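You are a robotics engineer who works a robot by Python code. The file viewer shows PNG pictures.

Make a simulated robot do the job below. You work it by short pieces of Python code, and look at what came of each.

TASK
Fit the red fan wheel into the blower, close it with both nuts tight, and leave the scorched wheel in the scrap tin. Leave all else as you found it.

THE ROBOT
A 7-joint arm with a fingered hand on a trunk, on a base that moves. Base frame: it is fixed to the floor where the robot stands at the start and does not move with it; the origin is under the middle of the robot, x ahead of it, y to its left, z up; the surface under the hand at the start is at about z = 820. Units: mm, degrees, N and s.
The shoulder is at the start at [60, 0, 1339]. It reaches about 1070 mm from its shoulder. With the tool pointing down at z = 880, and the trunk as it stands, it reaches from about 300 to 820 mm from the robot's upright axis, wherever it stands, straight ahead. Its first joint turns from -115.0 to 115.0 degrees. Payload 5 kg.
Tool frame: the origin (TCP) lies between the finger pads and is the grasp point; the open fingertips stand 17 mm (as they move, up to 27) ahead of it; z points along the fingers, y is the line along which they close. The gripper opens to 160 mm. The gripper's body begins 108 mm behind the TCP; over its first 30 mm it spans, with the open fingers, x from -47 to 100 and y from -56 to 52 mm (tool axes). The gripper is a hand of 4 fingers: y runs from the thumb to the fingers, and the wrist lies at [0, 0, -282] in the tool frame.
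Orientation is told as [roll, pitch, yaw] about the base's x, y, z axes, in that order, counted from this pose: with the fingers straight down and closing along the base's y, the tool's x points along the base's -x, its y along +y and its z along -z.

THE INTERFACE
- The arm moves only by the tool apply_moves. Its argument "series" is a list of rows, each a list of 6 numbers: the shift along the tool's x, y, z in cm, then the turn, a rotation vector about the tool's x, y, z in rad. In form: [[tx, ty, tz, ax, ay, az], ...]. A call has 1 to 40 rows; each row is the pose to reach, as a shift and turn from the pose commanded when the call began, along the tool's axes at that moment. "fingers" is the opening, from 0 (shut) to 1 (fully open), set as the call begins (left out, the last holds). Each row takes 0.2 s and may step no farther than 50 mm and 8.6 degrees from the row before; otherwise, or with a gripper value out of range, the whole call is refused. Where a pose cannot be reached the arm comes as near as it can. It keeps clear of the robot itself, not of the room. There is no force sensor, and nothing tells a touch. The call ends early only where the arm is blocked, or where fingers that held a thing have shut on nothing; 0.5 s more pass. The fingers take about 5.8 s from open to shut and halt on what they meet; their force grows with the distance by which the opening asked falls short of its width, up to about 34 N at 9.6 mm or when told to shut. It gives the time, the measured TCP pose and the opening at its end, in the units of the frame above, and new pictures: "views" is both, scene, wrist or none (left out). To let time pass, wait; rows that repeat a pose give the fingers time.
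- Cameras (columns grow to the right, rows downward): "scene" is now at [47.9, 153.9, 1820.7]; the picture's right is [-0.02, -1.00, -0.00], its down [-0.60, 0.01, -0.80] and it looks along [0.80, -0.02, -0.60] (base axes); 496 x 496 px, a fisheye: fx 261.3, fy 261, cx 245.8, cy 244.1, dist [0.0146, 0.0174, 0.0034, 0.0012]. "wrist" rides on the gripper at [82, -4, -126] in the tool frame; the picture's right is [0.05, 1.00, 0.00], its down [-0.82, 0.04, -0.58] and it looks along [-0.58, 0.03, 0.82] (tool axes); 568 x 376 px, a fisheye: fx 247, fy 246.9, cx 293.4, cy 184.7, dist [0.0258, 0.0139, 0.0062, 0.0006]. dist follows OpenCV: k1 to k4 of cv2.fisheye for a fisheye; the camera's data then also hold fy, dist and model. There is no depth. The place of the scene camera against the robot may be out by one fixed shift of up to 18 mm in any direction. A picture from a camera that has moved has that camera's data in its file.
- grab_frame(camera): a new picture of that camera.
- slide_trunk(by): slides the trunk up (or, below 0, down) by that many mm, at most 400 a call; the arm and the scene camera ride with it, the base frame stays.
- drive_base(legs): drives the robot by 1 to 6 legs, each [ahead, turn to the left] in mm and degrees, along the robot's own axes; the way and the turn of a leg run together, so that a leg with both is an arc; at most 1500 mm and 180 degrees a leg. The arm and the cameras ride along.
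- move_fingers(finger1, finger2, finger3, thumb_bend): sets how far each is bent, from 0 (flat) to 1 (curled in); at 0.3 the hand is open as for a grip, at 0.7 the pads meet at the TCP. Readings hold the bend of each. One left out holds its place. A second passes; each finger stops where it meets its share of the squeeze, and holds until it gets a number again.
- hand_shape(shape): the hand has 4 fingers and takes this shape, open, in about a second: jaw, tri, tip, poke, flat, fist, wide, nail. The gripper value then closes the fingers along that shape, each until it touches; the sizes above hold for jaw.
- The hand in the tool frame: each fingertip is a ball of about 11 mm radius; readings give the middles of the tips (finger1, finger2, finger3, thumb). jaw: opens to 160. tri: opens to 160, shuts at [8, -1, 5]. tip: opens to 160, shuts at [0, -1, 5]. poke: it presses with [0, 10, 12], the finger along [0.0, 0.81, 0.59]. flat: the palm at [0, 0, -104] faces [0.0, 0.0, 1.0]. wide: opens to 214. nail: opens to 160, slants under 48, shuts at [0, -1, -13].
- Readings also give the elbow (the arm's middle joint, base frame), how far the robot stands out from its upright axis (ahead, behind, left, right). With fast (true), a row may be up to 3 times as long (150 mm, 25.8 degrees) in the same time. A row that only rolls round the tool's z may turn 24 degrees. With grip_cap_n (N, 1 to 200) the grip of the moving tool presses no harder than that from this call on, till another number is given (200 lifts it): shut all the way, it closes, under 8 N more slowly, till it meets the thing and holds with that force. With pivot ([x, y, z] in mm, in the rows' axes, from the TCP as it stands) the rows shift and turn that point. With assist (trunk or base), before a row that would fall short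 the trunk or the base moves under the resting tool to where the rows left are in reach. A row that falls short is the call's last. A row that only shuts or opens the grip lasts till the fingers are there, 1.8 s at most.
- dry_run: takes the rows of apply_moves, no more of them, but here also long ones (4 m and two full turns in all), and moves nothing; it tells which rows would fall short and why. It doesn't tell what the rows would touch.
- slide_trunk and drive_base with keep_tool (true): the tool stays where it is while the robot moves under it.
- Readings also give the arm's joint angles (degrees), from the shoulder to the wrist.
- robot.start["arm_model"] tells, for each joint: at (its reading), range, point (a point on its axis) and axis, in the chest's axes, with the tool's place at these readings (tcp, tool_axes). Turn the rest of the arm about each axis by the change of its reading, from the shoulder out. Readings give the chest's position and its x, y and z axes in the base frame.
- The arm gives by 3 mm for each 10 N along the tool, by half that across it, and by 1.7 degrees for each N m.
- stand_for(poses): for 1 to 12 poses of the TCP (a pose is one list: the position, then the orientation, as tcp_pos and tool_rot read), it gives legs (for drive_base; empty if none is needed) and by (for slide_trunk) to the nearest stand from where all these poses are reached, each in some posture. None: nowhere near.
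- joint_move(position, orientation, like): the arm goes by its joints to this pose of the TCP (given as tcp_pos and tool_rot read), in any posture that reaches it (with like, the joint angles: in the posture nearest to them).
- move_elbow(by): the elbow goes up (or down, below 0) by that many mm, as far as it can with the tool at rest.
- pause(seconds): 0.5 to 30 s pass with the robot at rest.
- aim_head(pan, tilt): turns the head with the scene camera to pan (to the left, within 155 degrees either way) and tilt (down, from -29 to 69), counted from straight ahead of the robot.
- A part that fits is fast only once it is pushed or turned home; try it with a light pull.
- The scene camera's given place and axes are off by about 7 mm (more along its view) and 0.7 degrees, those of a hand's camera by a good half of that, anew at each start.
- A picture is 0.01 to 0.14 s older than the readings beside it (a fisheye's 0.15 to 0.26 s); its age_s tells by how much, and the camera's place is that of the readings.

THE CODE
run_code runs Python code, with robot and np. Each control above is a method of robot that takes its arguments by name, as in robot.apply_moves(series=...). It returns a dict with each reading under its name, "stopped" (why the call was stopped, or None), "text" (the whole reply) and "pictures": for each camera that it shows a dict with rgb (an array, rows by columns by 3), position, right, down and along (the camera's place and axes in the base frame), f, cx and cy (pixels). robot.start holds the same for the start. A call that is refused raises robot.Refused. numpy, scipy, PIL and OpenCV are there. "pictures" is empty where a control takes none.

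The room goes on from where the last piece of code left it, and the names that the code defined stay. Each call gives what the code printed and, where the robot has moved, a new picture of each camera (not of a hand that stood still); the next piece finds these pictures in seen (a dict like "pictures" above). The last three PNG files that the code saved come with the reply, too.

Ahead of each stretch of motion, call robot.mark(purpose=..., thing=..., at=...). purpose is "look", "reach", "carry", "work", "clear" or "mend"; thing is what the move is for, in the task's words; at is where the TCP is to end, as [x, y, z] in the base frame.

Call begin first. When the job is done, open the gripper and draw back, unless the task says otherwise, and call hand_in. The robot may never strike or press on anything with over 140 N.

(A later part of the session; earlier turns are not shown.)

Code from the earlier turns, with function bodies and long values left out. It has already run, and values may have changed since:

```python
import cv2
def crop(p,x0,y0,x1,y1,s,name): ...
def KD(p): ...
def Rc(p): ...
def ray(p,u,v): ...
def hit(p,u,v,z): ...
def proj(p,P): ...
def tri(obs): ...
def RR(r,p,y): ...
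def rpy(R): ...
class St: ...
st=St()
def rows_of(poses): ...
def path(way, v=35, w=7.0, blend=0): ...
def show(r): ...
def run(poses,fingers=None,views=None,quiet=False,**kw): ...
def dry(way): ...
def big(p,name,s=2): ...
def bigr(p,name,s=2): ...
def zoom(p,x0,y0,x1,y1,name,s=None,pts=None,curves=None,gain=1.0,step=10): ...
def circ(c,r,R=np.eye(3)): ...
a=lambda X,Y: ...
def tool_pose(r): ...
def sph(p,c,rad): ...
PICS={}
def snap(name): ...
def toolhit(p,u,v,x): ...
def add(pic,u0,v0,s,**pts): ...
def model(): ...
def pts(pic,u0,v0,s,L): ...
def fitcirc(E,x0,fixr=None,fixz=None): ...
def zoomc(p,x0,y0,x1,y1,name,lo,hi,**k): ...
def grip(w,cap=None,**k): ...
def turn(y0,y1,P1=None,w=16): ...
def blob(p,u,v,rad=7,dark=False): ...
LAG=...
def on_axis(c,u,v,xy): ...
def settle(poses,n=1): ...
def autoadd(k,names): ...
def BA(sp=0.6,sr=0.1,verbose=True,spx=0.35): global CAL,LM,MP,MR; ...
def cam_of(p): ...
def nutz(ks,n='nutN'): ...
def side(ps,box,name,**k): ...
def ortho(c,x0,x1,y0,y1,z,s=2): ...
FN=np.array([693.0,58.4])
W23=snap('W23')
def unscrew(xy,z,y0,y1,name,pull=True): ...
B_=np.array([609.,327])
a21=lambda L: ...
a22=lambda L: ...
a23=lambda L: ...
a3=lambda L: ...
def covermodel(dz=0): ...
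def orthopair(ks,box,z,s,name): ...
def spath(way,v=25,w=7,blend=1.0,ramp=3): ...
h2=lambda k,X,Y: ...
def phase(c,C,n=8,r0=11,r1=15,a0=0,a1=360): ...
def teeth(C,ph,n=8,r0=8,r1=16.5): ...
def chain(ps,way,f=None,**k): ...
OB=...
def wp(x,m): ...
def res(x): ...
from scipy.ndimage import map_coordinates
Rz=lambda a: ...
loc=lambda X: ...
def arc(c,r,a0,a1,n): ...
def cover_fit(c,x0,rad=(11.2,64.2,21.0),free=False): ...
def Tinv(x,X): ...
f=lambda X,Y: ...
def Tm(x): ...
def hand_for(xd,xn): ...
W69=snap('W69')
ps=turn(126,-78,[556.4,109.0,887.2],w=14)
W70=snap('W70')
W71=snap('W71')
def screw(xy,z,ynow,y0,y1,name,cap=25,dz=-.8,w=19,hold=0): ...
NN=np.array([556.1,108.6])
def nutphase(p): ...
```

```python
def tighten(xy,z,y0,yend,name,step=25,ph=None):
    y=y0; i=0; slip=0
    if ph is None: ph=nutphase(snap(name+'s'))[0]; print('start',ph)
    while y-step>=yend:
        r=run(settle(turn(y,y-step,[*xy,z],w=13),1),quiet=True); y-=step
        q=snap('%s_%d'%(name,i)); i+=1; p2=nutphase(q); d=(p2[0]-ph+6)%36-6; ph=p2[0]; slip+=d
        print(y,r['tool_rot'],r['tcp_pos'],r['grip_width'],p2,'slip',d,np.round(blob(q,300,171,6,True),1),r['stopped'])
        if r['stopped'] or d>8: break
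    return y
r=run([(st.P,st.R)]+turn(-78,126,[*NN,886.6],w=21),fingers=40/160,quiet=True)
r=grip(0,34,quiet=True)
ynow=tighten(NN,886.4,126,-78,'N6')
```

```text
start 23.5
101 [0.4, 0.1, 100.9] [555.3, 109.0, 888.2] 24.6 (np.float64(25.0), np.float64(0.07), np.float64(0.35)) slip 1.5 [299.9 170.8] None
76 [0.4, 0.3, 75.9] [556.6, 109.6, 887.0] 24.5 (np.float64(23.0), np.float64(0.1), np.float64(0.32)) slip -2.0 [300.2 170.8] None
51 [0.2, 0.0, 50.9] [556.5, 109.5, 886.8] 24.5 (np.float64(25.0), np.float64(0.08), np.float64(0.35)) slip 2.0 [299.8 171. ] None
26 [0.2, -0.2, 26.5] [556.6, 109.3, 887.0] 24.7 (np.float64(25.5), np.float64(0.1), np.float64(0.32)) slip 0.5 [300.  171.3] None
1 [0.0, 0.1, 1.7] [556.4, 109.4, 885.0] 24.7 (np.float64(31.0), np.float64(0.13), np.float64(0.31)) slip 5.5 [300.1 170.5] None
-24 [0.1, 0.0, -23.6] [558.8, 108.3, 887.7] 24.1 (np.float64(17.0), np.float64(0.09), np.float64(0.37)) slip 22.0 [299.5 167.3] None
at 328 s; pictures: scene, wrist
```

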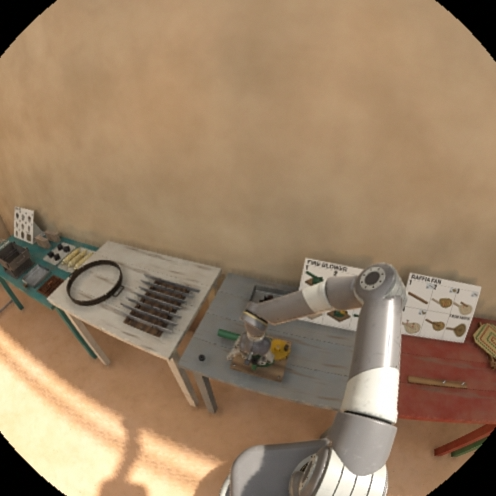

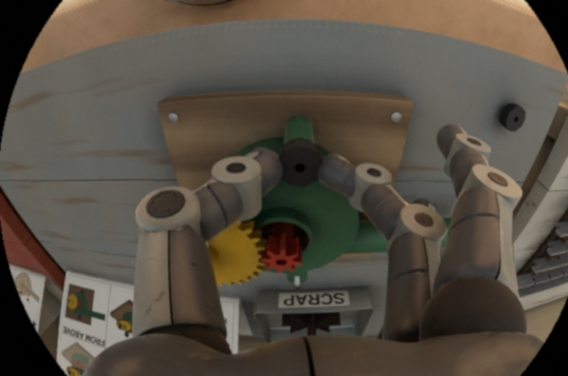

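```python
robot.mark(purpose='clear',thing='near nut',at=[*NN,920])
r=grip(42,quiet=True)
W72=snap('W72')
for k in('W72','N6_3'): autoadd(k,['s1','s2'])
autoadd('N6s',['s1','s3','axle'])
robot.mark(purpose='reach',thing='far nut',at=[*B_,820])
PB=LM['nutB'][:2]-[1.1,.2]
r=run(settle(spath([([*NN,915],st.R),([565,150,925],RR(0,0,-5)),([605,305,895],RR(0,0,62)),([*PB,860],RR(0,0,70)),([*PB,838],RR(0,0,70))],v=28,w=8.4,blend=.8,ramp=2),3))
W73=snap('W73'); LAG['W73']=[0,0,-.5,0,0,0]; autoadd('W73',['nutB']); BA(verbose=False); c=CAL['W73']; print(c['P']-c['cmdP'],LM['nutB'],c['R'].T@(LM['nutB']-c['P']))
nutz(['W5','W7','N6s','N6_3','W72'])
zoom(W73,255,115,345,205,'a.png',gain=2,s=6)
```

```text
W72 s1 [174.3 124.1] [-1.3 -1.5]
W72 s2 [394.6 120.4] [-0.8 -1.8]
N6_3 s1 [213.7  18.5] [2.9 0.7]
N6_3 s2 [361.8 182.5] [ 2.8 -8.7]
N6s s1 [419.4  85.3] [ 1.4 -0.7]
N6s s3 [114.7  38.3] [ 1.  -1.5]
N6s axle [241.2  56.5] [ 2.2 -1.9]
t 333.0 tcp [607.6, 328.9, 837.9] rot [0.3, 0.1, 69.9] w 43.1 stopped None
  q [-1.3, 86.7, 51.8, 72.5, -90.4, 64.8, -110.4] elbow [447.2, 40.8, 1336.6] tips [[30.8, 125.2, -14.8], [0.1, 30.6, 5.9], [-29.9, 124.3, -14.0], [-0.2, -32.8, 3.5]]
W73 nutB [297.  158.7] [ 1.6 -1.4]
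rms 0.4317088095243661 [('W2', 'c3', [-1.0, 0.2]), ('W8', 's3', [1.1, 0.2]), ('W8b', 's3', [1.1, 0.3]), ('W33', 's4', [0.9, 0.3]), ('N6_3', 's2', [-0.7, 7.4])]
[-0.71 -0.94  0.04] [610.68 328.39 816.38] [-1.11 -1.19 21.65]
W5 303.3 172.2 [556.65 107.62 884.55] 0.1 [-2.55  1.79  5.58] [ 0.79 -1.18  1.13]
W7 301.2 174.7 [556.75 107.62 884.38] 0.0 [-3.71  0.58  4.38] [-0.95 -4.16 -0.23]
N6s 299.6 170.9 [556.83 107.7  884.52] 0.1 [ 0.36 -0.77  2.22] [-0.11 -1.05  0.14]
N6_3 300.0 171.3 [557.28 106.79 887.96] 1.0 [ 1.34 -0.6   0.3 ] [ 2.12 -0.68  1.87]
W72 297.4 173.1 [556.74 107.6  886.3 ] 0.0 [-0.3  -2.08  0.71] [1.21 1.02 0.62]
a.png u=254.58+X/6, v=114.58+Y/6
at 333 s; pictures: scene, wrist, a.png
```

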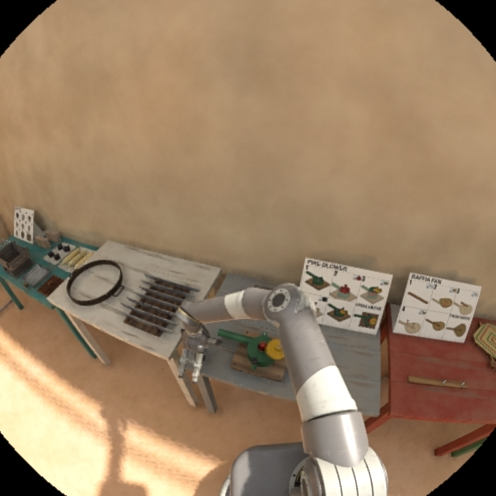

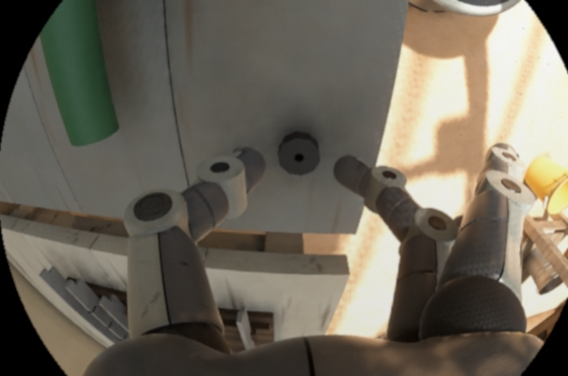

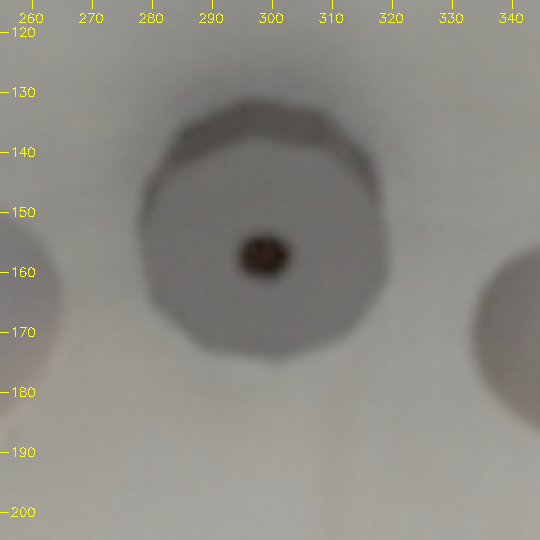

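```python
OB[:]=[o for o in OB if o[0]!='N6_3']
PB=(st.P+st.R@np.array([-1.1,-.9,0]))[:2]
r=run([(np.array([*PB,z]),st.R) for z in (833,826,821.5,819.3,819.3)],quiet=True)
r=grip(0,18)
W74=snap('W74')
robot.mark(purpose='carry',thing='far nut',at=[*FN,890])
r=run([(np.array([*PB,z]),st.R) for z in (822,828,836,844,852)],quiet=True)
W75=snap('W75')
for q in (W74,W75): print(blob(q,300,171,6,True))
assert 23<r['grip_width']<28
Rf=RR(0,0,38); FN=np.array([693.2,58.5])
r=run(settle(spath([([615,315,915],RR(0,0,66)),([690,80,935],RR(0,0,40)),([*FN,922],Rf),([*FN,903],Rf)],v=26,w=8,blend=.7,ramp=2),3))
W76=snap('W76'); autoadd('W74',['nutB']); autoadd('W76',['s3','s4','axle']); BA(verbose=False)
c=CAL['W74']; nutT=c['R'].T@(LM['nutB']-c['P']); print('nut in hand',nutT,LM['nutB'],c['P'])
c=CAL['W76']; print(c['P']-c['cmdP'],rpy(c['R']),'nut top',c['P']+c['R']@nutT,hit(c,*blob(c,300,171,6,True),c['P'][2]-2.3),LM['nutF']); nutz(['W24','W29','W30','W76'],'nutF')
side([W74,W75,W76],(255,115,345,205),'a.png',gain=2,s=6)
```

```text
t 335.9 tcp [611.2, 331.3, 820.5] rot [0.2, 0.1, 69.8] w 25.8 stopped None
  q [-2.4, 88.6, 51.1, 69.9, -90.1, 64.0, -111.1] elbow [444.0, 46.8, 1319.0] tips [[30.0, 113.1, -6.0], [-0.3, 21.3, 4.9], [-30.3, 113.4, -5.3], [0.6, -24.3, 2.9]]
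(np.float64(300.0254875203592), np.float64(167.57540608354975))
(np.float64(300.1622874806801), np.float64(167.60090527710312))
t 341.4 tcp [693.3, 60.7, 904.0] rot [0.1, 0.1, 37.9] w 25.8 stopped None
  q [25.3, 78.3, 51.4, 78.4, -84.9, 66.0, -104.2] elbow [418.5, -134.1, 1391.5] tips [[30.6, 95.2, 3.4], [-0.3, 21.3, 4.9], [-29.9, 95.2, 4.5], [0.6, -24.3, 2.9]]
W74 nutB [301.8 166.5] [-1.8  1. ]
W76 s3 [326.2 189.9] [-0.8  0.5]
W76 s4 [220.5  21.1] [-0.6  0.6]
W76 axle [400.7  95. ] [-0.8  0.7]
rms 0.22216810323349942 [('W2', 'c3', [-1.0, 0.2]), ('W3', 'pin', [0.2, 0.9]), ('W8', 's3', [1.1, 0.2]), ('W8b', 's3', [1.1, 0.3]), ('W33', 's4', [0.9, 0.3])]
nut in hand [ 1.42 -0.41  4.57] [610.89 328.67 816.1 ] [611.   330.15 820.66]
[0.93 1.27 2.02] [ 0.31  0.09 37.92] nut top [693.24  58.59 900.45] [692.32  57.66 902.72] [694.02  58.74 884.53]
W24 300.3 168.7 [694.46  58.29 884.64] 0.6 [ 0.69 -0.3   4.31] [1.8  0.53 0.25]
W29 300.4 171.2 [694.39  58.36 887.85] 0.5 [ 0.03 -0.18  2.55] [ 1.31  0.11 -2.6 ]
W30 300.5 173.1 [694.33  58.43 892.38] 0.4 [-0.1  -0.14  0.66] [ 1.16  0.07 -0.36]
W76 300.1 167.6 [693.74  59.03 899.5 ] 0.4 [ 0.76 -0.37  5.52] [0.93 1.27 2.02]
tmp.jpg u=254.58+X/6, v=114.58+Y/6
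tmp.jpg u=254.58+X/6, v=114.58+Y/6
tmp.jpg u=254.58+X/6, v=114.58+Y/6
at 341 s; pictures: scene, wrist, a.png
```

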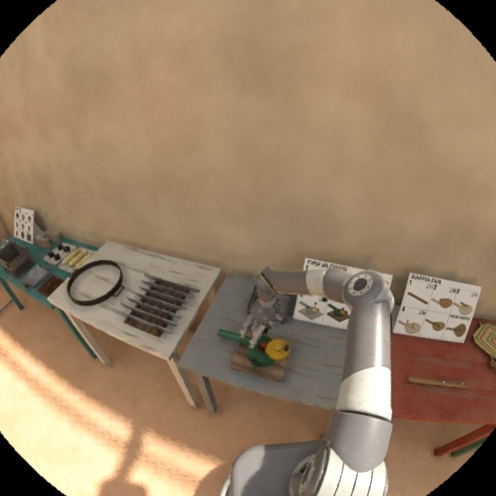

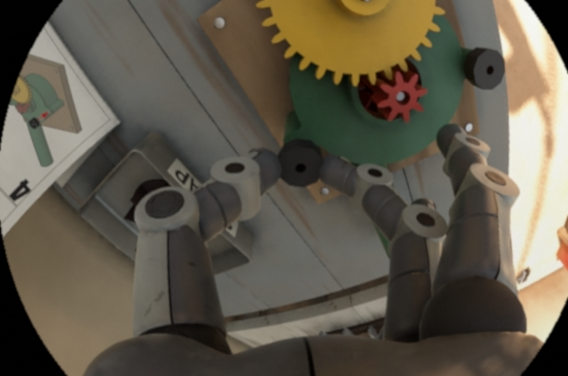

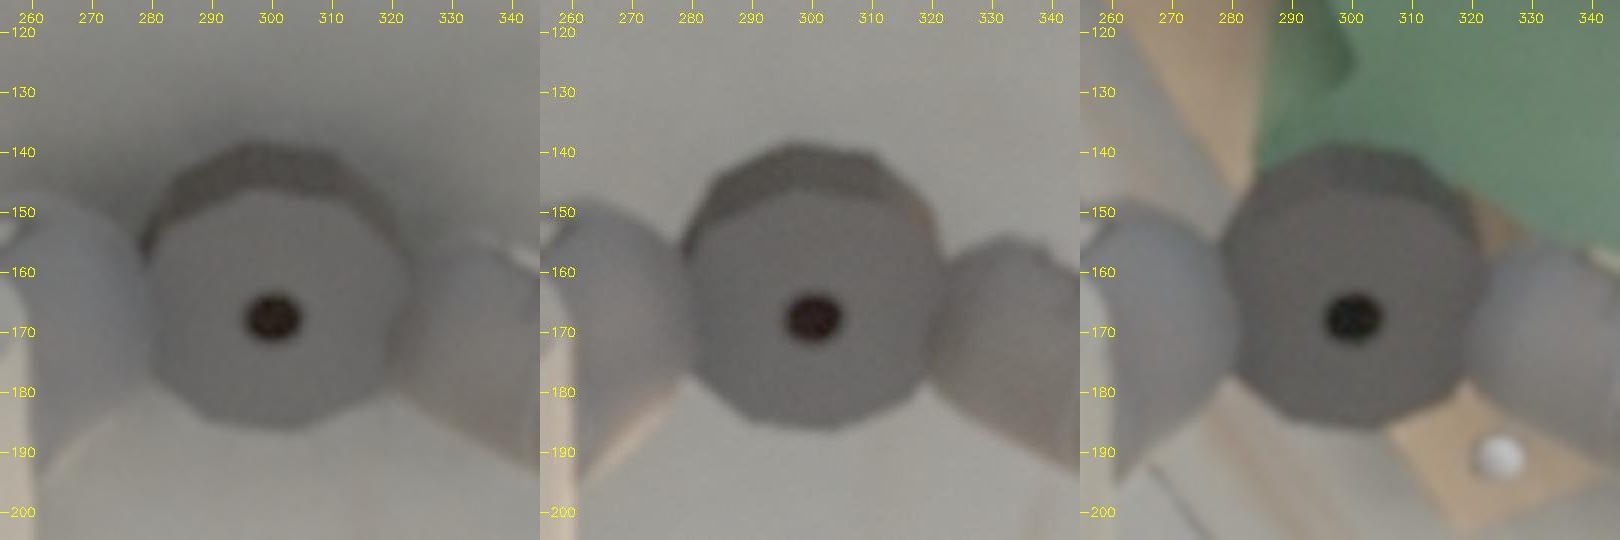

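```python
F2=FN+[1.7,.4]
r=run([(np.array([*F2,z]),Rf) for z in (901,898,895.5,893.5,892,890.5,889.3,888.6,888.6,888.6)])
W77=snap('W77'); autoadd('W77',['s3','s4','axle']); BA(verbose=False)
c=CAL['W77']; print(c['P']-c['cmdP'],rpy(c['R'])); nutz(['W24','W29','W77'],'nutF')
print('near nut',[on_axis(CAL[k],*blob(CAL[k],*proj(CAL[k],LM['nutN']),4.5,True),LM['nutN']) for k in('W76','W77')])
side([PICS['W29'],W76,W77],(255,115,345,205),'a.png',gain=2,s=6)
```

```text
t 343.5 tcp [694.9, 62.0, 891.6] rot [0.2, 0.1, 37.9] w 25.8 stopped None
  q [24.8, 79.7, 50.8, 77.1, -85.0, 65.1, -104.3] elbow [421.3, -135.4, 1381.4] tips [[30.6, 95.2, 3.4], [-0.3, 21.3, 4.9], [-29.9, 95.2, 4.5], [0.6, -24.3, 2.9]]
W77 s3 [328.5 196.9] [-0.7  1. ]
W77 s4 [216.9  18.6] [-1.3  0.7]
W77 axle [412.5 100. ] [-0.2  0.9]
rms 0.22129375529617432 [('W2', 'c3', [-1.0, 0.2]), ('W8', 's3', [1.1, 0.2]), ('W8b', 's3', [1.1, 0.3]), ('W33', 's4', [1.0, 0.3])]
[0.98 1.07 1.97] [ 0.27  0.02 37.96]
W24 300.3 168.7 [694.48  58.29 884.66] 0.6 [ 0.69 -0.29  4.34] [1.83 0.52 0.31]
W29 300.4 171.2 [694.41  58.36 887.87] 0.5 [ 0.03 -0.17  2.59] [ 1.34  0.1  -2.54]
W77 300.1 168.1 [694.5   58.27 887.83] 0.6 [ 2.13 -0.5   2.73] [0.98 1.07 1.97]
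near nut [(array([556.83, 107.63, 884.29]), np.float64(0.04062348355550946)), (array([556.88, 107.67, 883.91]), np.float64(0.10565180009226949))]
tmp.jpg u=254.58+X/6, v=114.58+Y/6
tmp.jpg u=254.58+X/6, v=114.58+Y/6
tmp.jpg u=254.58+X/6, v=114.58+Y/6
at 344 s; pictures: scene, wrist, a.png
```

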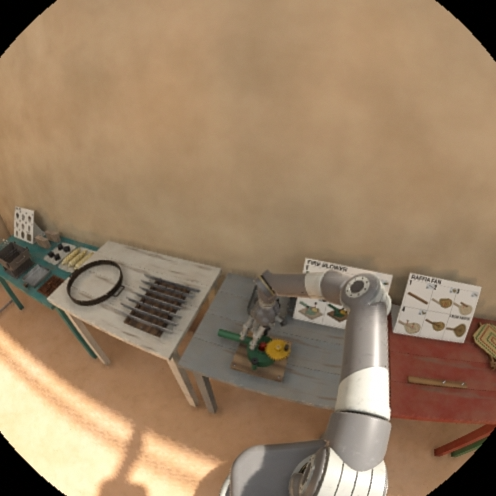

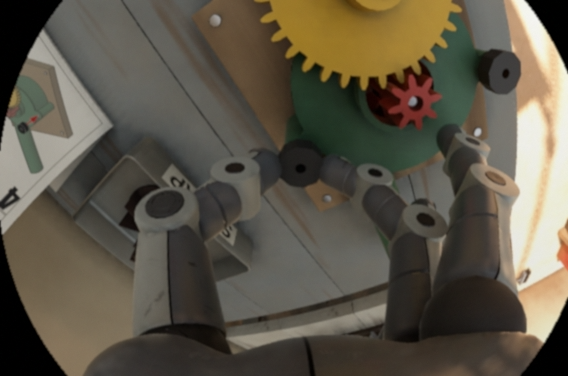

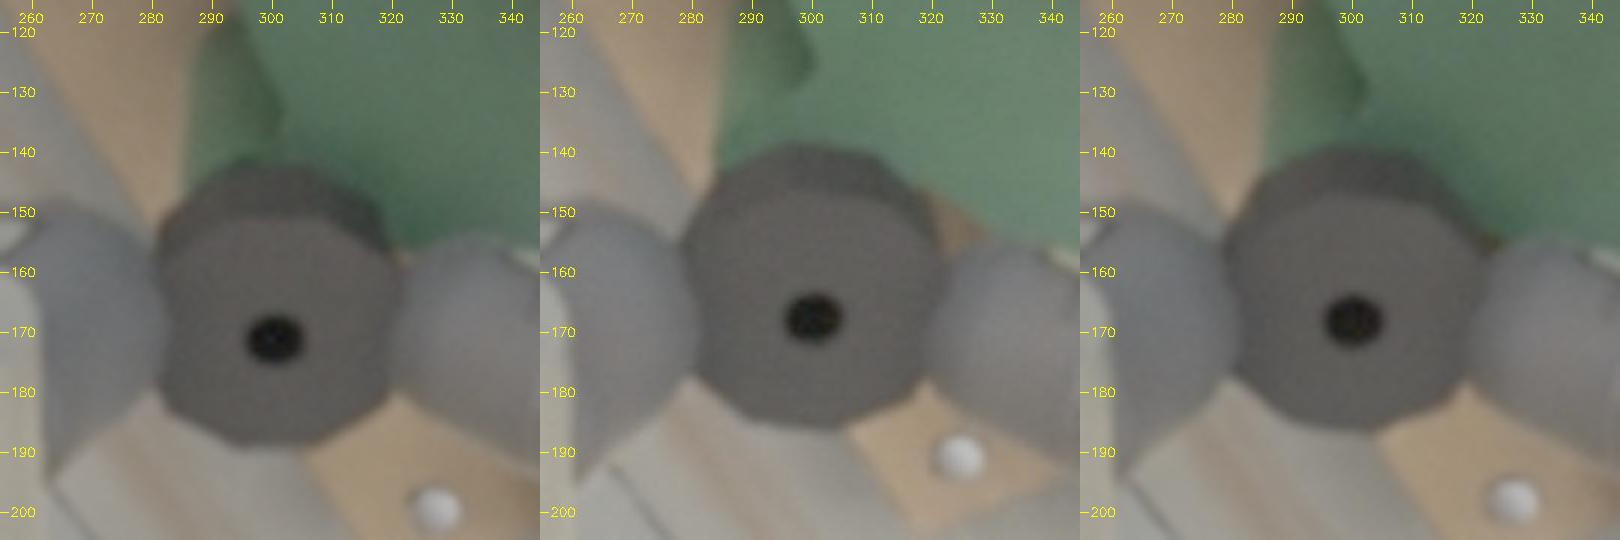

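```python
robot.mark(purpose='work',thing='far nut (screw on)',at=[*FN,888])
d=np.array([2.1,-.45,0]); c0=st.P+st.R@d; c1=np.array([693.3,58.2,887.4]); print(c0)
ps=turn(38,-184,w=14); n=len(ps)
ps=[(c0+(c1-c0)*(i+1)/n-R@d,R) for i,(P,R) in enumerate(ps)]
r=run(settle(ps,2))
W78=snap('W78'); P0=st.P.copy()
r=run([(np.array([*P0[:2],z]),st.R) for z in (890,892.5,892.5,892.5)])
W79=snap('W79')
autoadd('W78',['s3','s4']);autoadd('W79',['s3','s4']);BA(verbose=False);nutz(['W23','W78','W79'],'nutF')
side([W23,W78,W79],(255,105,345,205),'a.png',gain=2,s=6)
print([nutphase(q) for q in(W77,W78)])
```

```text
[693.52  57.25 888.6 ]
t 347.4 tcp [689.6, 59.3, 890.5] rot [0.0, 0.0, 175.7] w 25.9 stopped None
  q [21.4, 75.3, 43.1, 78.3, -75.2, 58.7, 117.9] elbow [423.1, -114.9, 1405.3] tips [[30.6, 95.2, 3.4], [-0.3, 21.3, 4.9], [-29.9, 95.2, 4.5], [0.6, -24.3, 2.9]]
t 348.3 tcp [690.4, 59.1, 891.0] rot [0.1, 0.0, 176.0] w 26.0 stopped None
  q [21.4, 75.1, 43.1, 78.5, -75.1, 58.8, 117.7] elbow [425.9, -112.1, 1412.6] tips [[30.6, 95.2, 3.4], [-0.3, 21.3, 4.9], [-29.9, 95.2, 4.5], [0.6, -24.3, 2.9]]
W78 s3 [206.8  84.6] [0.1 0.1]
W78 s4 [410.1 152.4] [0.3 2.1]
W79 s3 [207.   85.8] [-0.2 -1.2]
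W79 s4 [409.6 153.6] [ 0.3 -0.1]
rms 0.22377661475343907 [('W2', 'c3', [-1.0, 0.2]), ('W3', 'pin', [0.2, 0.9]), ('W8', 's3', [1.1, 0.2]), ('W8b', 's3', [1.1, 0.3])]
W23 300.0 168.4 [694.06  58.66 884.33] 0.1 [ 1.3  -0.51  3.7 ] [-0.29 -0.09  0.04]
W78 299.8 168.2 [694.07  58.4  888.18] 0.3 [ 2.96 -0.76  1.24] [-0.11 -0.05  2.02]
W79 299.5 167.3 [694.06  58.8  887.25] 0.1 [ 2.8  -0.94  2.59] [ 0.03  0.17 -2.66]
tmp.jpg u=254.58+X/6, v=104.58+Y/6
tmp.jpg u=254.58+X/6, v=104.58+Y/6
tmp.jpg u=254.58+X/6, v=104.58+Y/6
[(np.float64(11.0), np.float64(0.1), np.float64(0.36)), (np.float64(15.0), np.float64(0.06), np.float64(0.37))]
at 348 s; pictures: scene, wrist, a.png
```

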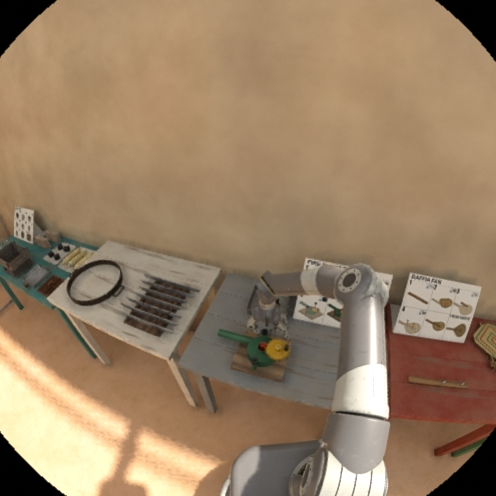

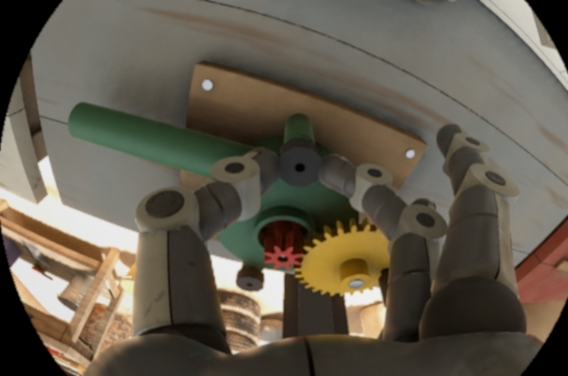

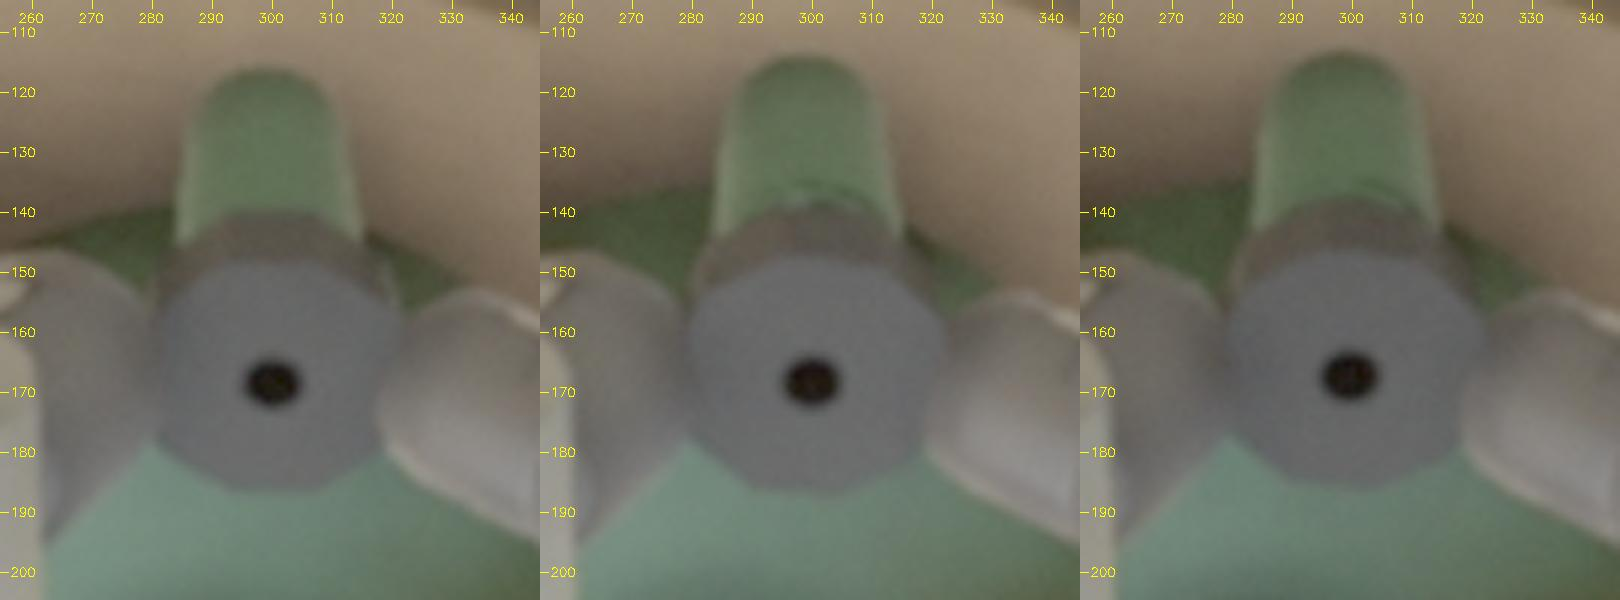

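```python
FN=np.array([693.5,58.2]); yn=-184
for i,z in enumerate((888.8,888.4,888.0,887.5,887.1)):
    q=screw(FN,z,yn,40,-187,'F%d'%i); yn=-187
    if q is None: break
    print(nutphase(PICS['F%da'%i])[0],nutphase(q)[0])
for k in ('F0a','F2a','F4a'): autoadd(k,['s4','s3','axle'])
BA(verbose=False); nutz(['W24','W77','F0a','F2a','F4a'],'nutF')
```

```text
t 357.0 tcp [693.0, 59.7, 888.5] rot [0.0, -0.1, 172.5] w 24.9 stopped None
  q [21.4, 75.9, 43.3, 77.7, -75.4, 58.8, 120.9] elbow [424.3, -111.7, 1404.8] tips [[30.5, 95.1, 3.9], [-0.4, 21.3, 4.7], [-29.9, 95.0, 5.0], [-0.6, -23.5, 2.7]]
[299.8 173. ] [299.4 172.5]
9.0 11.0
t 365.5 tcp [695.7, 58.8, 888.3] rot [0.3, -0.1, 172.7] w 24.1 stopped None
  q [21.2, 76.1, 43.6, 77.2, -75.8, 59.6, 120.4] elbow [426.0, -110.5, 1402.0] tips [[30.6, 98.5, 4.0], [0.3, 21.8, 6.4], [-29.4, 95.1, 4.3], [0.3, -24.5, 3.5]]
[299.1 174.1] [299.4 174.3]
33.0 33.0
t 373.9 tcp [692.8, 58.9, 887.6] rot [0.1, 0.0, 172.8] w 23.4 stopped None
  q [21.1, 75.8, 43.1, 77.5, -75.2, 59.0, 120.4] elbow [425.1, -111.5, 1406.6] tips [[30.7, 94.2, 4.8], [0.1, 21.2, 5.6], [-29.5, 94.8, 4.0], [0.4, -23.2, 3.3]]
[299.9 171.8] [300.1 172.2]
21.0 21.0
t 382.4 tcp [692.5, 59.9, 888.1] rot [0.1, 0.2, 173.0] w 24.0 stopped None
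  q [21.6, 76.1, 43.8, 77.9, -76.4, 59.1, 121.0] elbow [427.5, -113.7, 1402.0] tips [[30.2, 95.2, 4.2], [0.3, 21.1, 6.3], [-30.1, 94.0, 4.7], [-0.3, -22.6, 2.5]]
[300.2 171.5] [300.  171.6]
11.0 11.0
t 390.9 tcp [692.1, 58.1, 887.9] rot [0.2, -0.2, 172.9] w 23.7 stopped None
  q [21.3, 76.4, 43.8, 77.3, -76.3, 59.6, 120.4] elbow [428.2, -116.0, 1403.0] tips [[29.4, 95.9, 2.8], [0.2, 21.6, 5.4], [-30.2, 107.3, -1.8], [0.6, -24.1, 4.3]]
[300.6 170.8] [300.2 171.1]
3.0 6.5
F0a s4 [220.7  19.1] [-1.5 -0.2]
F0a s3 [326.  202.3] [-1.  -0.4]
F0a axle [416.4 111.7] [-1.2 -0.8]
F2a s4 [218.8  18.3] [0.5 0.6]
F2a s3 [324.3 200.9] [1.  1.3]
F2a axle [413.  109.2] [2.4 1.6]
F4a s4 [218.3  16.4] [0.6 1.9]
F4a s3 [325.5 200.7] [0.3 1.1]
F4a axle [416.1 107.7] [0.7 2.5]
rms 0.22099336119497767 [('W2', 'c3', [-1.0, 0.2]), ('W3', 'pin', [0.2, 0.9]), ('W8', 's3', [1.1, 0.2]), ('W8', 'nutF', [0.1, -0.9]), ('W8b', 's3', [1.1, 0.3]), ('W33', 's4', [0.9, 0.5])]
W24 300.3 168.7 [694.52  58.3  884.6 ] 0.6 [ 0.67 -0.3   4.44] [1.85 0.52 0.35]
W77 300.1 168.1 [694.53  58.29 887.78] 0.6 [ 2.12 -0.51  2.83] [1.   1.08 2.01]
F0a 299.8 173.0 [694.58  58.27 887.  ] 0.7 [-0.27 -0.54  1.08] [ 0.52  0.31 -0.72]
F2a 299.9 171.8 [694.57  58.28 885.83] 0.7 [-0.24 -0.45  2.36] [0.6  0.26 0.19]
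F4a 300.6 170.8 [694.55  58.3  884.54] 0.6 [ 0.38 -0.12  2.61] [1.27 0.43 0.05]
at 391 s; pictures: scene, wrist
```

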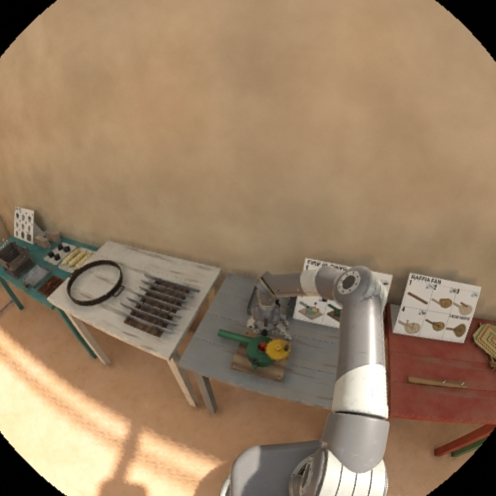

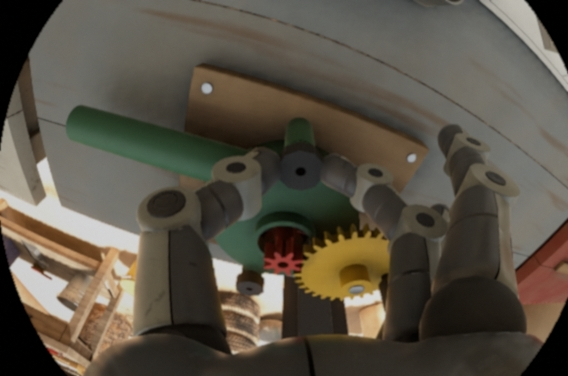

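```python
r=run([(st.P,st.R)]+turn(-187,38,[*FN,886.5],w=21),fingers=40/160,quiet=True)
r=grip(0,34,quiet=True)
ynow=tighten(FN,886.3,38,-187,'F5')
autoadd('F5s',['s4','s3','axle']);BA(verbose=False); nutz(['W24','F4a','F5s'],'nutF')
```

```text
start 29.5
13 [0.3, 0.1, 13.0] [693.3, 59.0, 885.1] 24.7 (np.float64(29.0), np.float64(0.07), np.float64(0.36)) slip -0.5 [300.7 172.6] None
-12 [0.1, 0.4, -12.0] [693.3, 59.2, 884.9] 24.7 (np.float64(27.5), np.float64(0.19), np.float64(0.47)) slip -1.5 [300.4 172.3] None
-37 [0.2, 0.0, -37.3] [693.2, 59.2, 884.9] 24.7 (np.float64(29.0), np.float64(0.15), np.float64(0.43)) slip 1.5 [300.6 172.2] None
-62 [0.2, -0.1, -62.0] [693.1, 59.4, 885.0] 24.6 (np.float64(28.5), np.float64(0.08), np.float64(0.35)) slip -0.5 [300.5 172. ] None
-87 [0.1, 0.3, -87.0] [693.2, 59.4, 884.8] 24.6 (np.float64(29.0), np.float64(0.07), np.float64(0.34)) slip 0.5 [300.4 172.1] None
-112 [0.2, -0.1, -111.6] [692.1, 58.8, 885.7] 24.6 (np.float64(31.0), np.float64(0.09), np.float64(0.32)) slip 2.0 [300.2 172.1] None
-137 [0.1, 0.1, -136.7] [691.0, 58.3, 885.9] 24.2 (np.float64(4.5), np.float64(0.09), np.float64(0.36)) slip 9.5 [300.2 171.5] None
F5s s4 [213.   21.5] [1.2 0.8]
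F5s s3 [327.6 202.7] [1. 0.]
F5s axle [415.1 108.3] [1.  1.1]
rms 0.22053954655175612 [('W2', 'c3', [-1.0, 0.2]), ('W3', 'pin', [0.2, 0.9]), ('W8', 's3', [1.1, 0.2]), ('W8', 'nutF', [0.1, -0.9]), ('W8b', 's3', [1.1, 0.3]), ('W33', 's4', [0.9, 0.4])]
W24 300.3 168.7 [694.51  58.33 884.61] 0.6 [ 0.69 -0.31  4.42] [1.85 0.57 0.34]
F4a 300.6 170.8 [694.54  58.33 884.55] 0.6 [ 0.4  -0.13  2.59] [1.27 0.47 0.04]
F5s 300.7 173.0 [694.44  58.4  883.7 ] 0.5 [-0.47  0.01  1.46] [ 0.59 -0.1  -1.34]
at 404 s; pictures: scene, wrist
```

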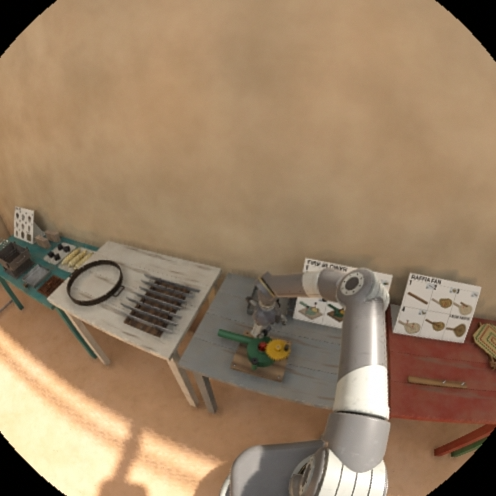

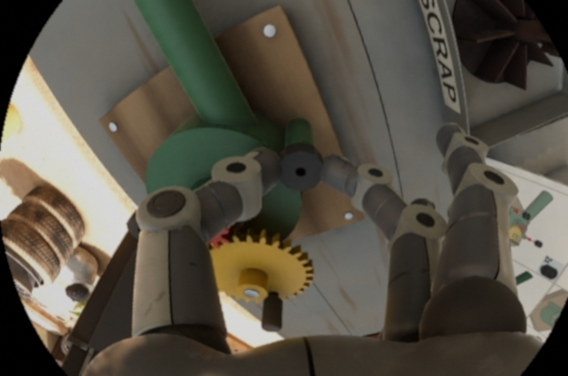

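```python
ynow=tighten(FN,886.3,-137,-187,'F6',ph=4.5,step=22)
```

```text
-159 [0.1, 0.2, -158.6] [691.3, 59.9, 885.7] 24.2 (np.float64(17.0), np.float64(0.13), np.float64(0.34)) slip 12.5 [299.7 171.2] None
at 405 s; pictures: scene, wrist
```

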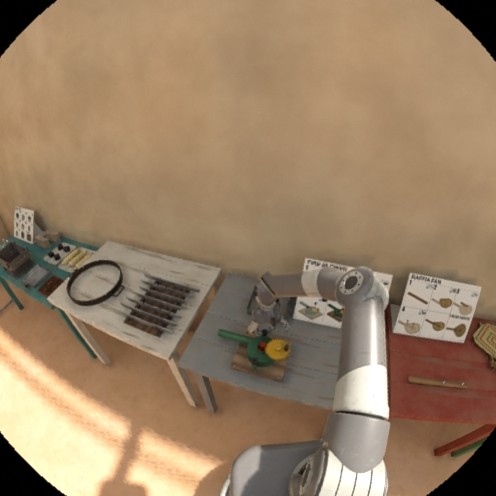

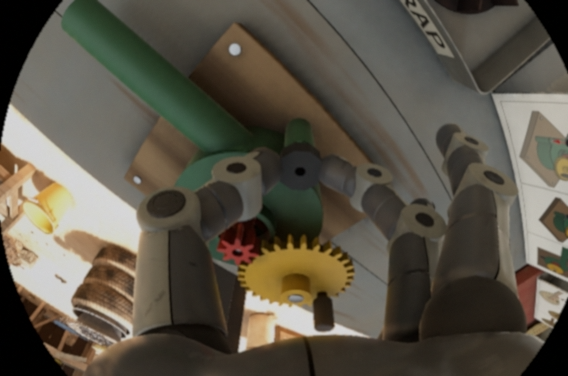

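```python
ynow=tighten(FN,886.3,-159,-187,'F7',ph=17,step=26)
for k in ['N6s','N6_0','N6_1','N6_2','N6_3','N6_4','N6_5','W72','F5s','F5_4','F5_5','F5_6','F6_0','F7_0']: print(k,nutphase(PICS[k]),round(rpy(cam_of(PICS[k])['R'])[2]-rpy(PICS[k]['cmdR'])[2],2))
side([PICS[k] for k in('F5_5','F5_6','F6_0','F7_0')],(265,125,335,200),'a.png',gain=2,s=6)
side([PICS[k] for k in('N6_3','N6_4','N6_5','W72')],(265,125,335,200),'b.png',gain=2,s=6)
```

```text
-185 [0.3, 0.0, 175.4] [691.5, 59.9, 885.9] 24.5 (np.float64(23.0), np.float64(0.1), np.float64(0.33)) slip 6.0 [300.  171.7] None
N6s (np.float64(23.5), np.float64(0.07), np.float64(0.35)) -0.0
N6_0 (np.float64(25.0), np.float64(0.07), np.float64(0.36)) 0.01
N6_1 (np.float64(23.0), np.float64(0.1), np.float64(0.32)) -0.12
N6_2 (np.float64(25.0), np.float64(0.08), np.float64(0.35)) -0.14
N6_3 (np.float64(25.5), np.float64(0.1), np.float64(0.32)) 0.48
N6_4 (np.float64(31.0), np.float64(0.13), np.float64(0.31)) 0.65
N6_5 (np.float64(17.0), np.float64(0.09), np.float64(0.37)) 0.36
W72 (np.float64(18.5), np.float64(0.06), np.float64(0.34)) 0.02
F5s (np.float64(29.5), np.float64(0.1), np.float64(0.3)) 0.05
F5_4 (np.float64(29.0), np.float64(0.07), np.float64(0.34)) 0.11
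F5_5 (np.float64(31.0), np.float64(0.09), np.float64(0.32)) 0.42
F5_6 (np.float64(4.5), np.float64(0.09), np.float64(0.36)) 0.3
F6_0 (np.float64(17.0), np.float64(0.13), np.float64(0.34)) 0.47
F7_0 (np.float64(23.0), np.float64(0.1), np.float64(0.33)) 0.34
tmp.jpg u=264.58+X/6, v=124.58+Y/6
tmp.jpg u=264.58+X/6, v=124.58+Y/6
tmp.jpg u=264.58+X/6, v=124.58+Y/6
tmp.jpg u=264.58+X/6, v=124.58+Y/6
tmp.jpg u=264.58+X/6, v=124.58+Y/6
tmp.jpg u=264.58+X/6, v=124.58+Y/6
tmp.jpg u=264.58+X/6, v=124.58+Y/6
tmp.jpg u=264.58+X/6, v=124.58+Y/6
at 405 s; pictures: scene, wrist, a.png, b.png
```

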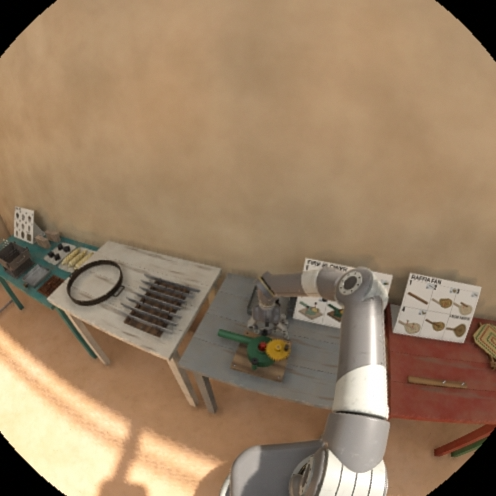

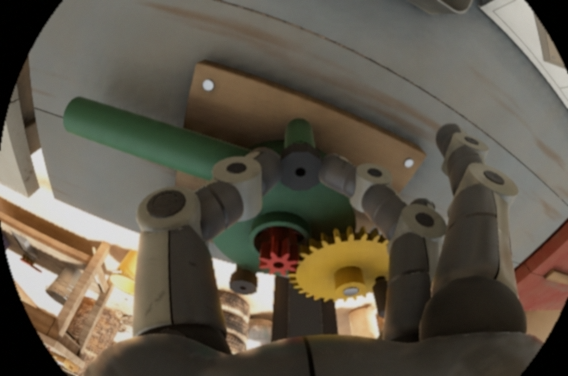

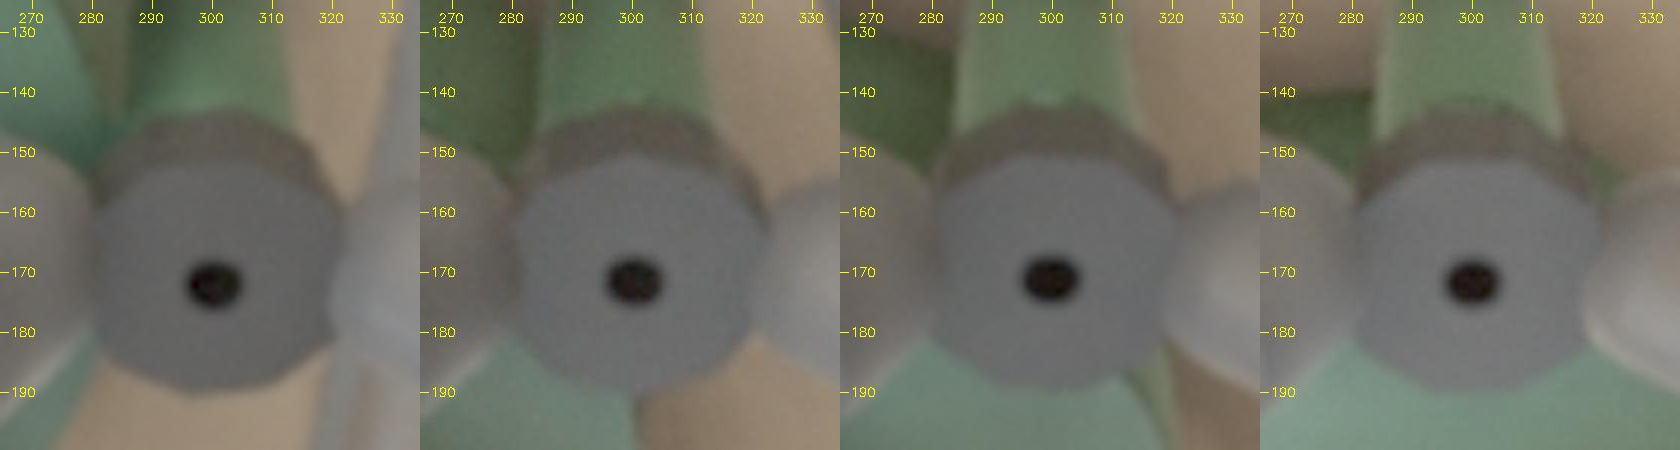

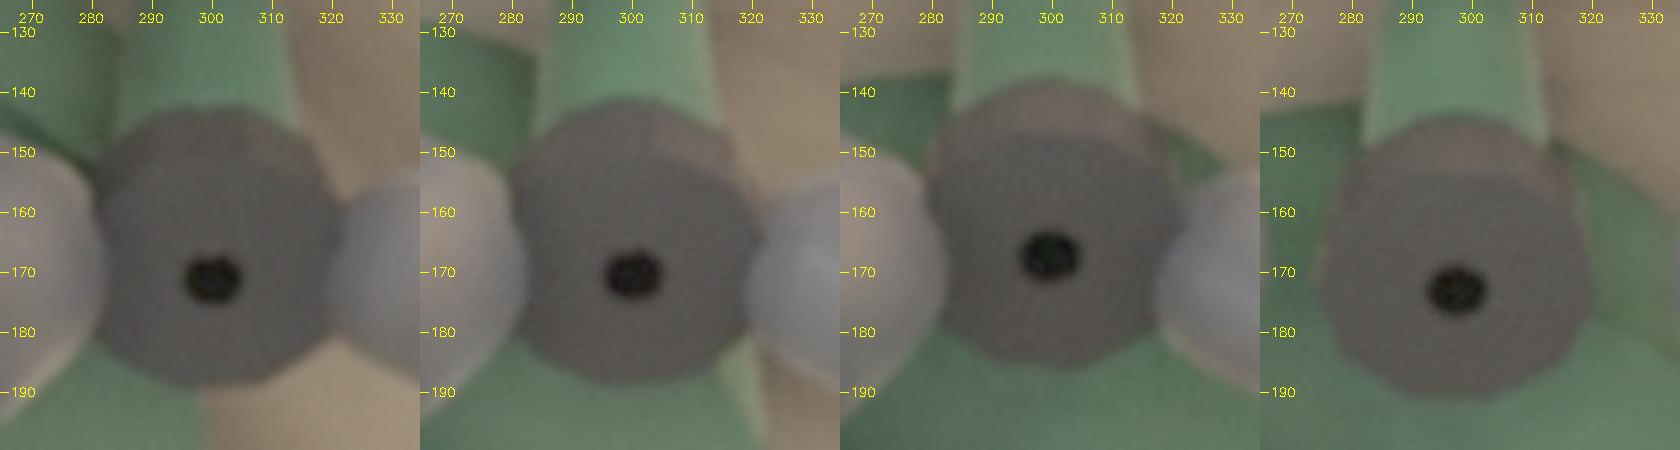

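```python
def tighten(xy,z,y0,yend,name,step=20,ph=None):
    y=y0; i=0; still=0
    if ph is None: ph=nutphase(snap(name+'s'))[0]; print('start',ph)
    while y-step>=yend:
        r=run(settle(turn(y,y-step,[*xy,z],w=10),2),quiet=True); y-=step
        q=snap('%s_%d'%(name,i)); i+=1; p2=nutphase(q); d=(p2[0]-ph+8)%36-8; ph=p2[0]
        print(y,'lag %.2f'%((rpy(cam_of(q)['R'])[2]-y+180)%360-180),r['tcp_pos'],r['grip_width'],p2[0],'advance',step-d,np.round(blob(q,300,171,6,True),1),r['stopped'])
        still=still+1 if step-d<4 else 0
        if r['stopped'] or still>=2: break
    return y
r=run([(st.P,st.R)]+turn(-185,-54,[*FN,886.5],w=21),fingers=40/160,quiet=True)
r=grip(0,200,quiet=True)
ynow=tighten(FN,886.3,-54,-115,'F8')
```

```text
start 1.0
-74 lag 0.52 [692.0, 59.5, 886.5] 25.2 19.0 advance 2.0 [300.6 170.3] None
-94 lag 1.12 [691.7, 59.6, 886.7] 25.3 29.0 advance 10.0 [300.5 170.2] None
-114 lag 0.17 [690.2, 53.9, 886.6] 24.6 7.0 advance 6.0 [300.9 163.8] None
at 414 s; pictures: scene, wrist
```

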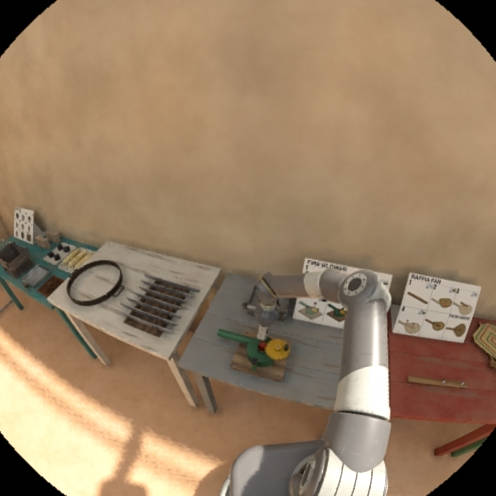

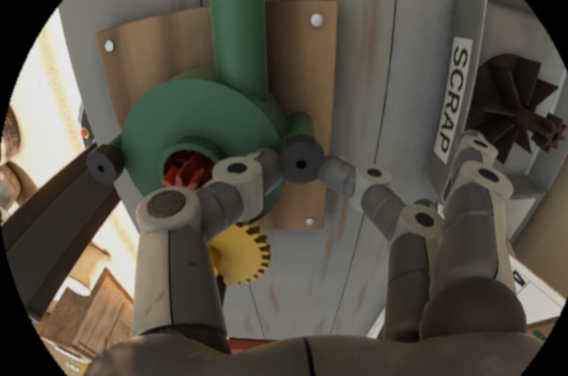

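```python
r=run([(st.P,st.R)]*2+turn(-114,-89,[*FN,886.3],w=14),fingers=40/160,quiet=True)
r=grip(0,200,quiet=True)
ynow=tighten(FN,886.2,-89,-135,'F9',step=15)
```

```text
start 19.0
-104 lag 1.14 [691.5, 60.4, 886.8] 21.3 29.0 advance 5.0 [300.5 171.2] None
-119 lag 0.20 [691.6, 53.7, 886.4] 20.9 5.5 advance 2.5 [300.7 164.1] None
-134 lag -0.15 [687.3, 53.5, 886.4] 20.3 27.0 advance -6.5 [300.8 160.8] None
at 422 s; pictures: scene, wrist
```

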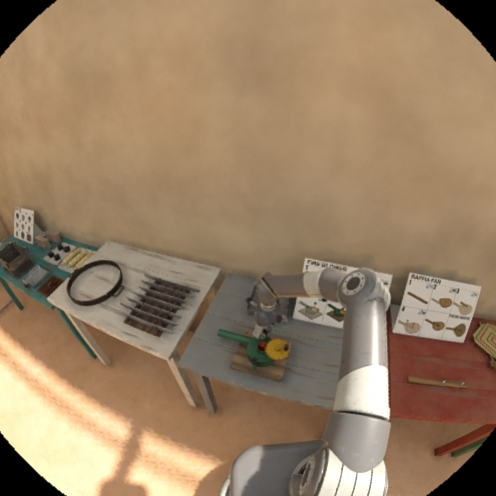

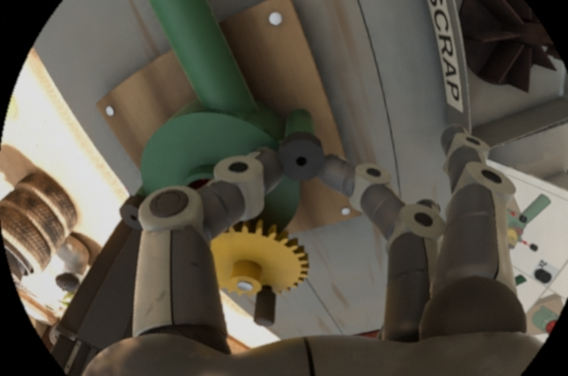

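```python
robot.mark(purpose='clear',thing='far nut',at=[*FN,925])
r=run([(st.P,st.R)]*5,fingers=42/160,quiet=True)
W80=snap('W80'); print('far world phase',(nutphase(W80)[0]-134)%36)
robot.mark(purpose='reach',thing='near nut',at=[*NN,886.5])
y0=83.5
r=run(spath([([*FN,920],RR(0,0,-130)),([680,68,936],RR(0,0,-105)),([620,95,938],RR(0,0,-20)),([562,108,930],RR(0,0,62)),([*NN,910],RR(0,0,y0)),([*NN,886.6],RR(0,0,y0))],v=16,w=8.4,blend=.8,ramp=2))
W81=snap('W81'); print(blob(W81,300,169,6,True))
```

```text
far world phase 33.0
t 431.8 tcp [555.1, 108.2, 885.5] rot [0.0, 0.0, 83.4] w 42.1 stopped None
  q [27.4, 72.3, 49.2, 105.4, -94.5, 55.0, -120.7] elbow [408.2, -147.2, 1432.1] tips [[29.7, 123.0, -12.9], [0.1, 32.4, 6.2], [-29.7, 122.8, -12.9], [-0.4, -33.9, 4.4]]
(np.float64(300.941244708564), np.float64(171.64773282318467))
at 432 s; pictures: scene, wrist
```

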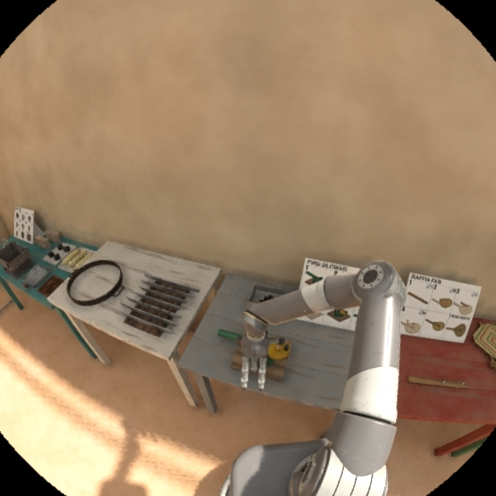

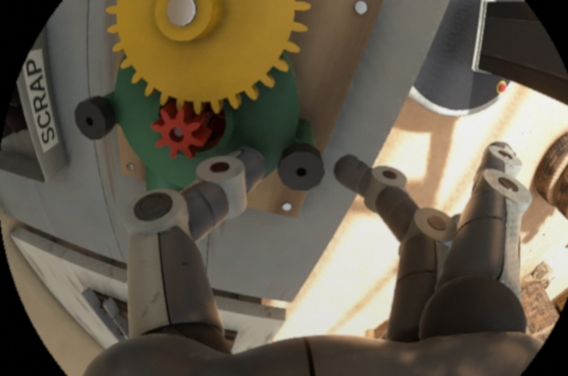

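```python
def tighten(xy,z,y0,yend,name,step=15,ph=None):
    y=y0; i=0
    if ph is None: ph=nutphase(snap(name+'s'))[0]; print('start',ph,'world',(ph+y)%36)
    while y-step>=yend:
        r=run(settle(turn(y,y-step,[*xy,z],w=10),2),quiet=True); y-=step
        q=snap('%s_%d'%(name,i)); i+=1; p2=nutphase(q); d=(p2[0]-ph+8)%36-8; ph=p2[0]; b=blob(q,300,169,6,True)
        print(y,'lag %.2f'%((rpy(cam_of(q)['R'])[2]-y+180)%360-180),r['tcp_pos'],r['grip_width'],p2[0],'world',(ph+y)%36,'advance',step-d,np.round(b,1),r['stopped'])
        if r['stopped'] or step-d<3 or abs(b[1]-171)>5: break
    return y
robot.mark(purpose='work',thing='near nut (tighten)',at=[*NN,886.4])
r=grip(0,200,quiet=True)
ynow=tighten(NN,886.4,83.5,-70,'N7')
```

```text
start 20.5 world 32.0
68.5 lag 1.33 [556.0, 108.0, 886.3] 23.1 27.0 world 23.5 advance 8.5 [300.7 172.5] None
53.5 lag 1.34 [555.7, 107.9, 886.5] 23.3 31.0 world 12.5 advance 11.0 [300.4 172.1] None
38.5 lag 0.50 [552.6, 105.5, 886.9] 22.9 10.5 world 13.0 advance -0.5 [298.9 178. ] None
at 437 s; pictures: scene, wrist
```

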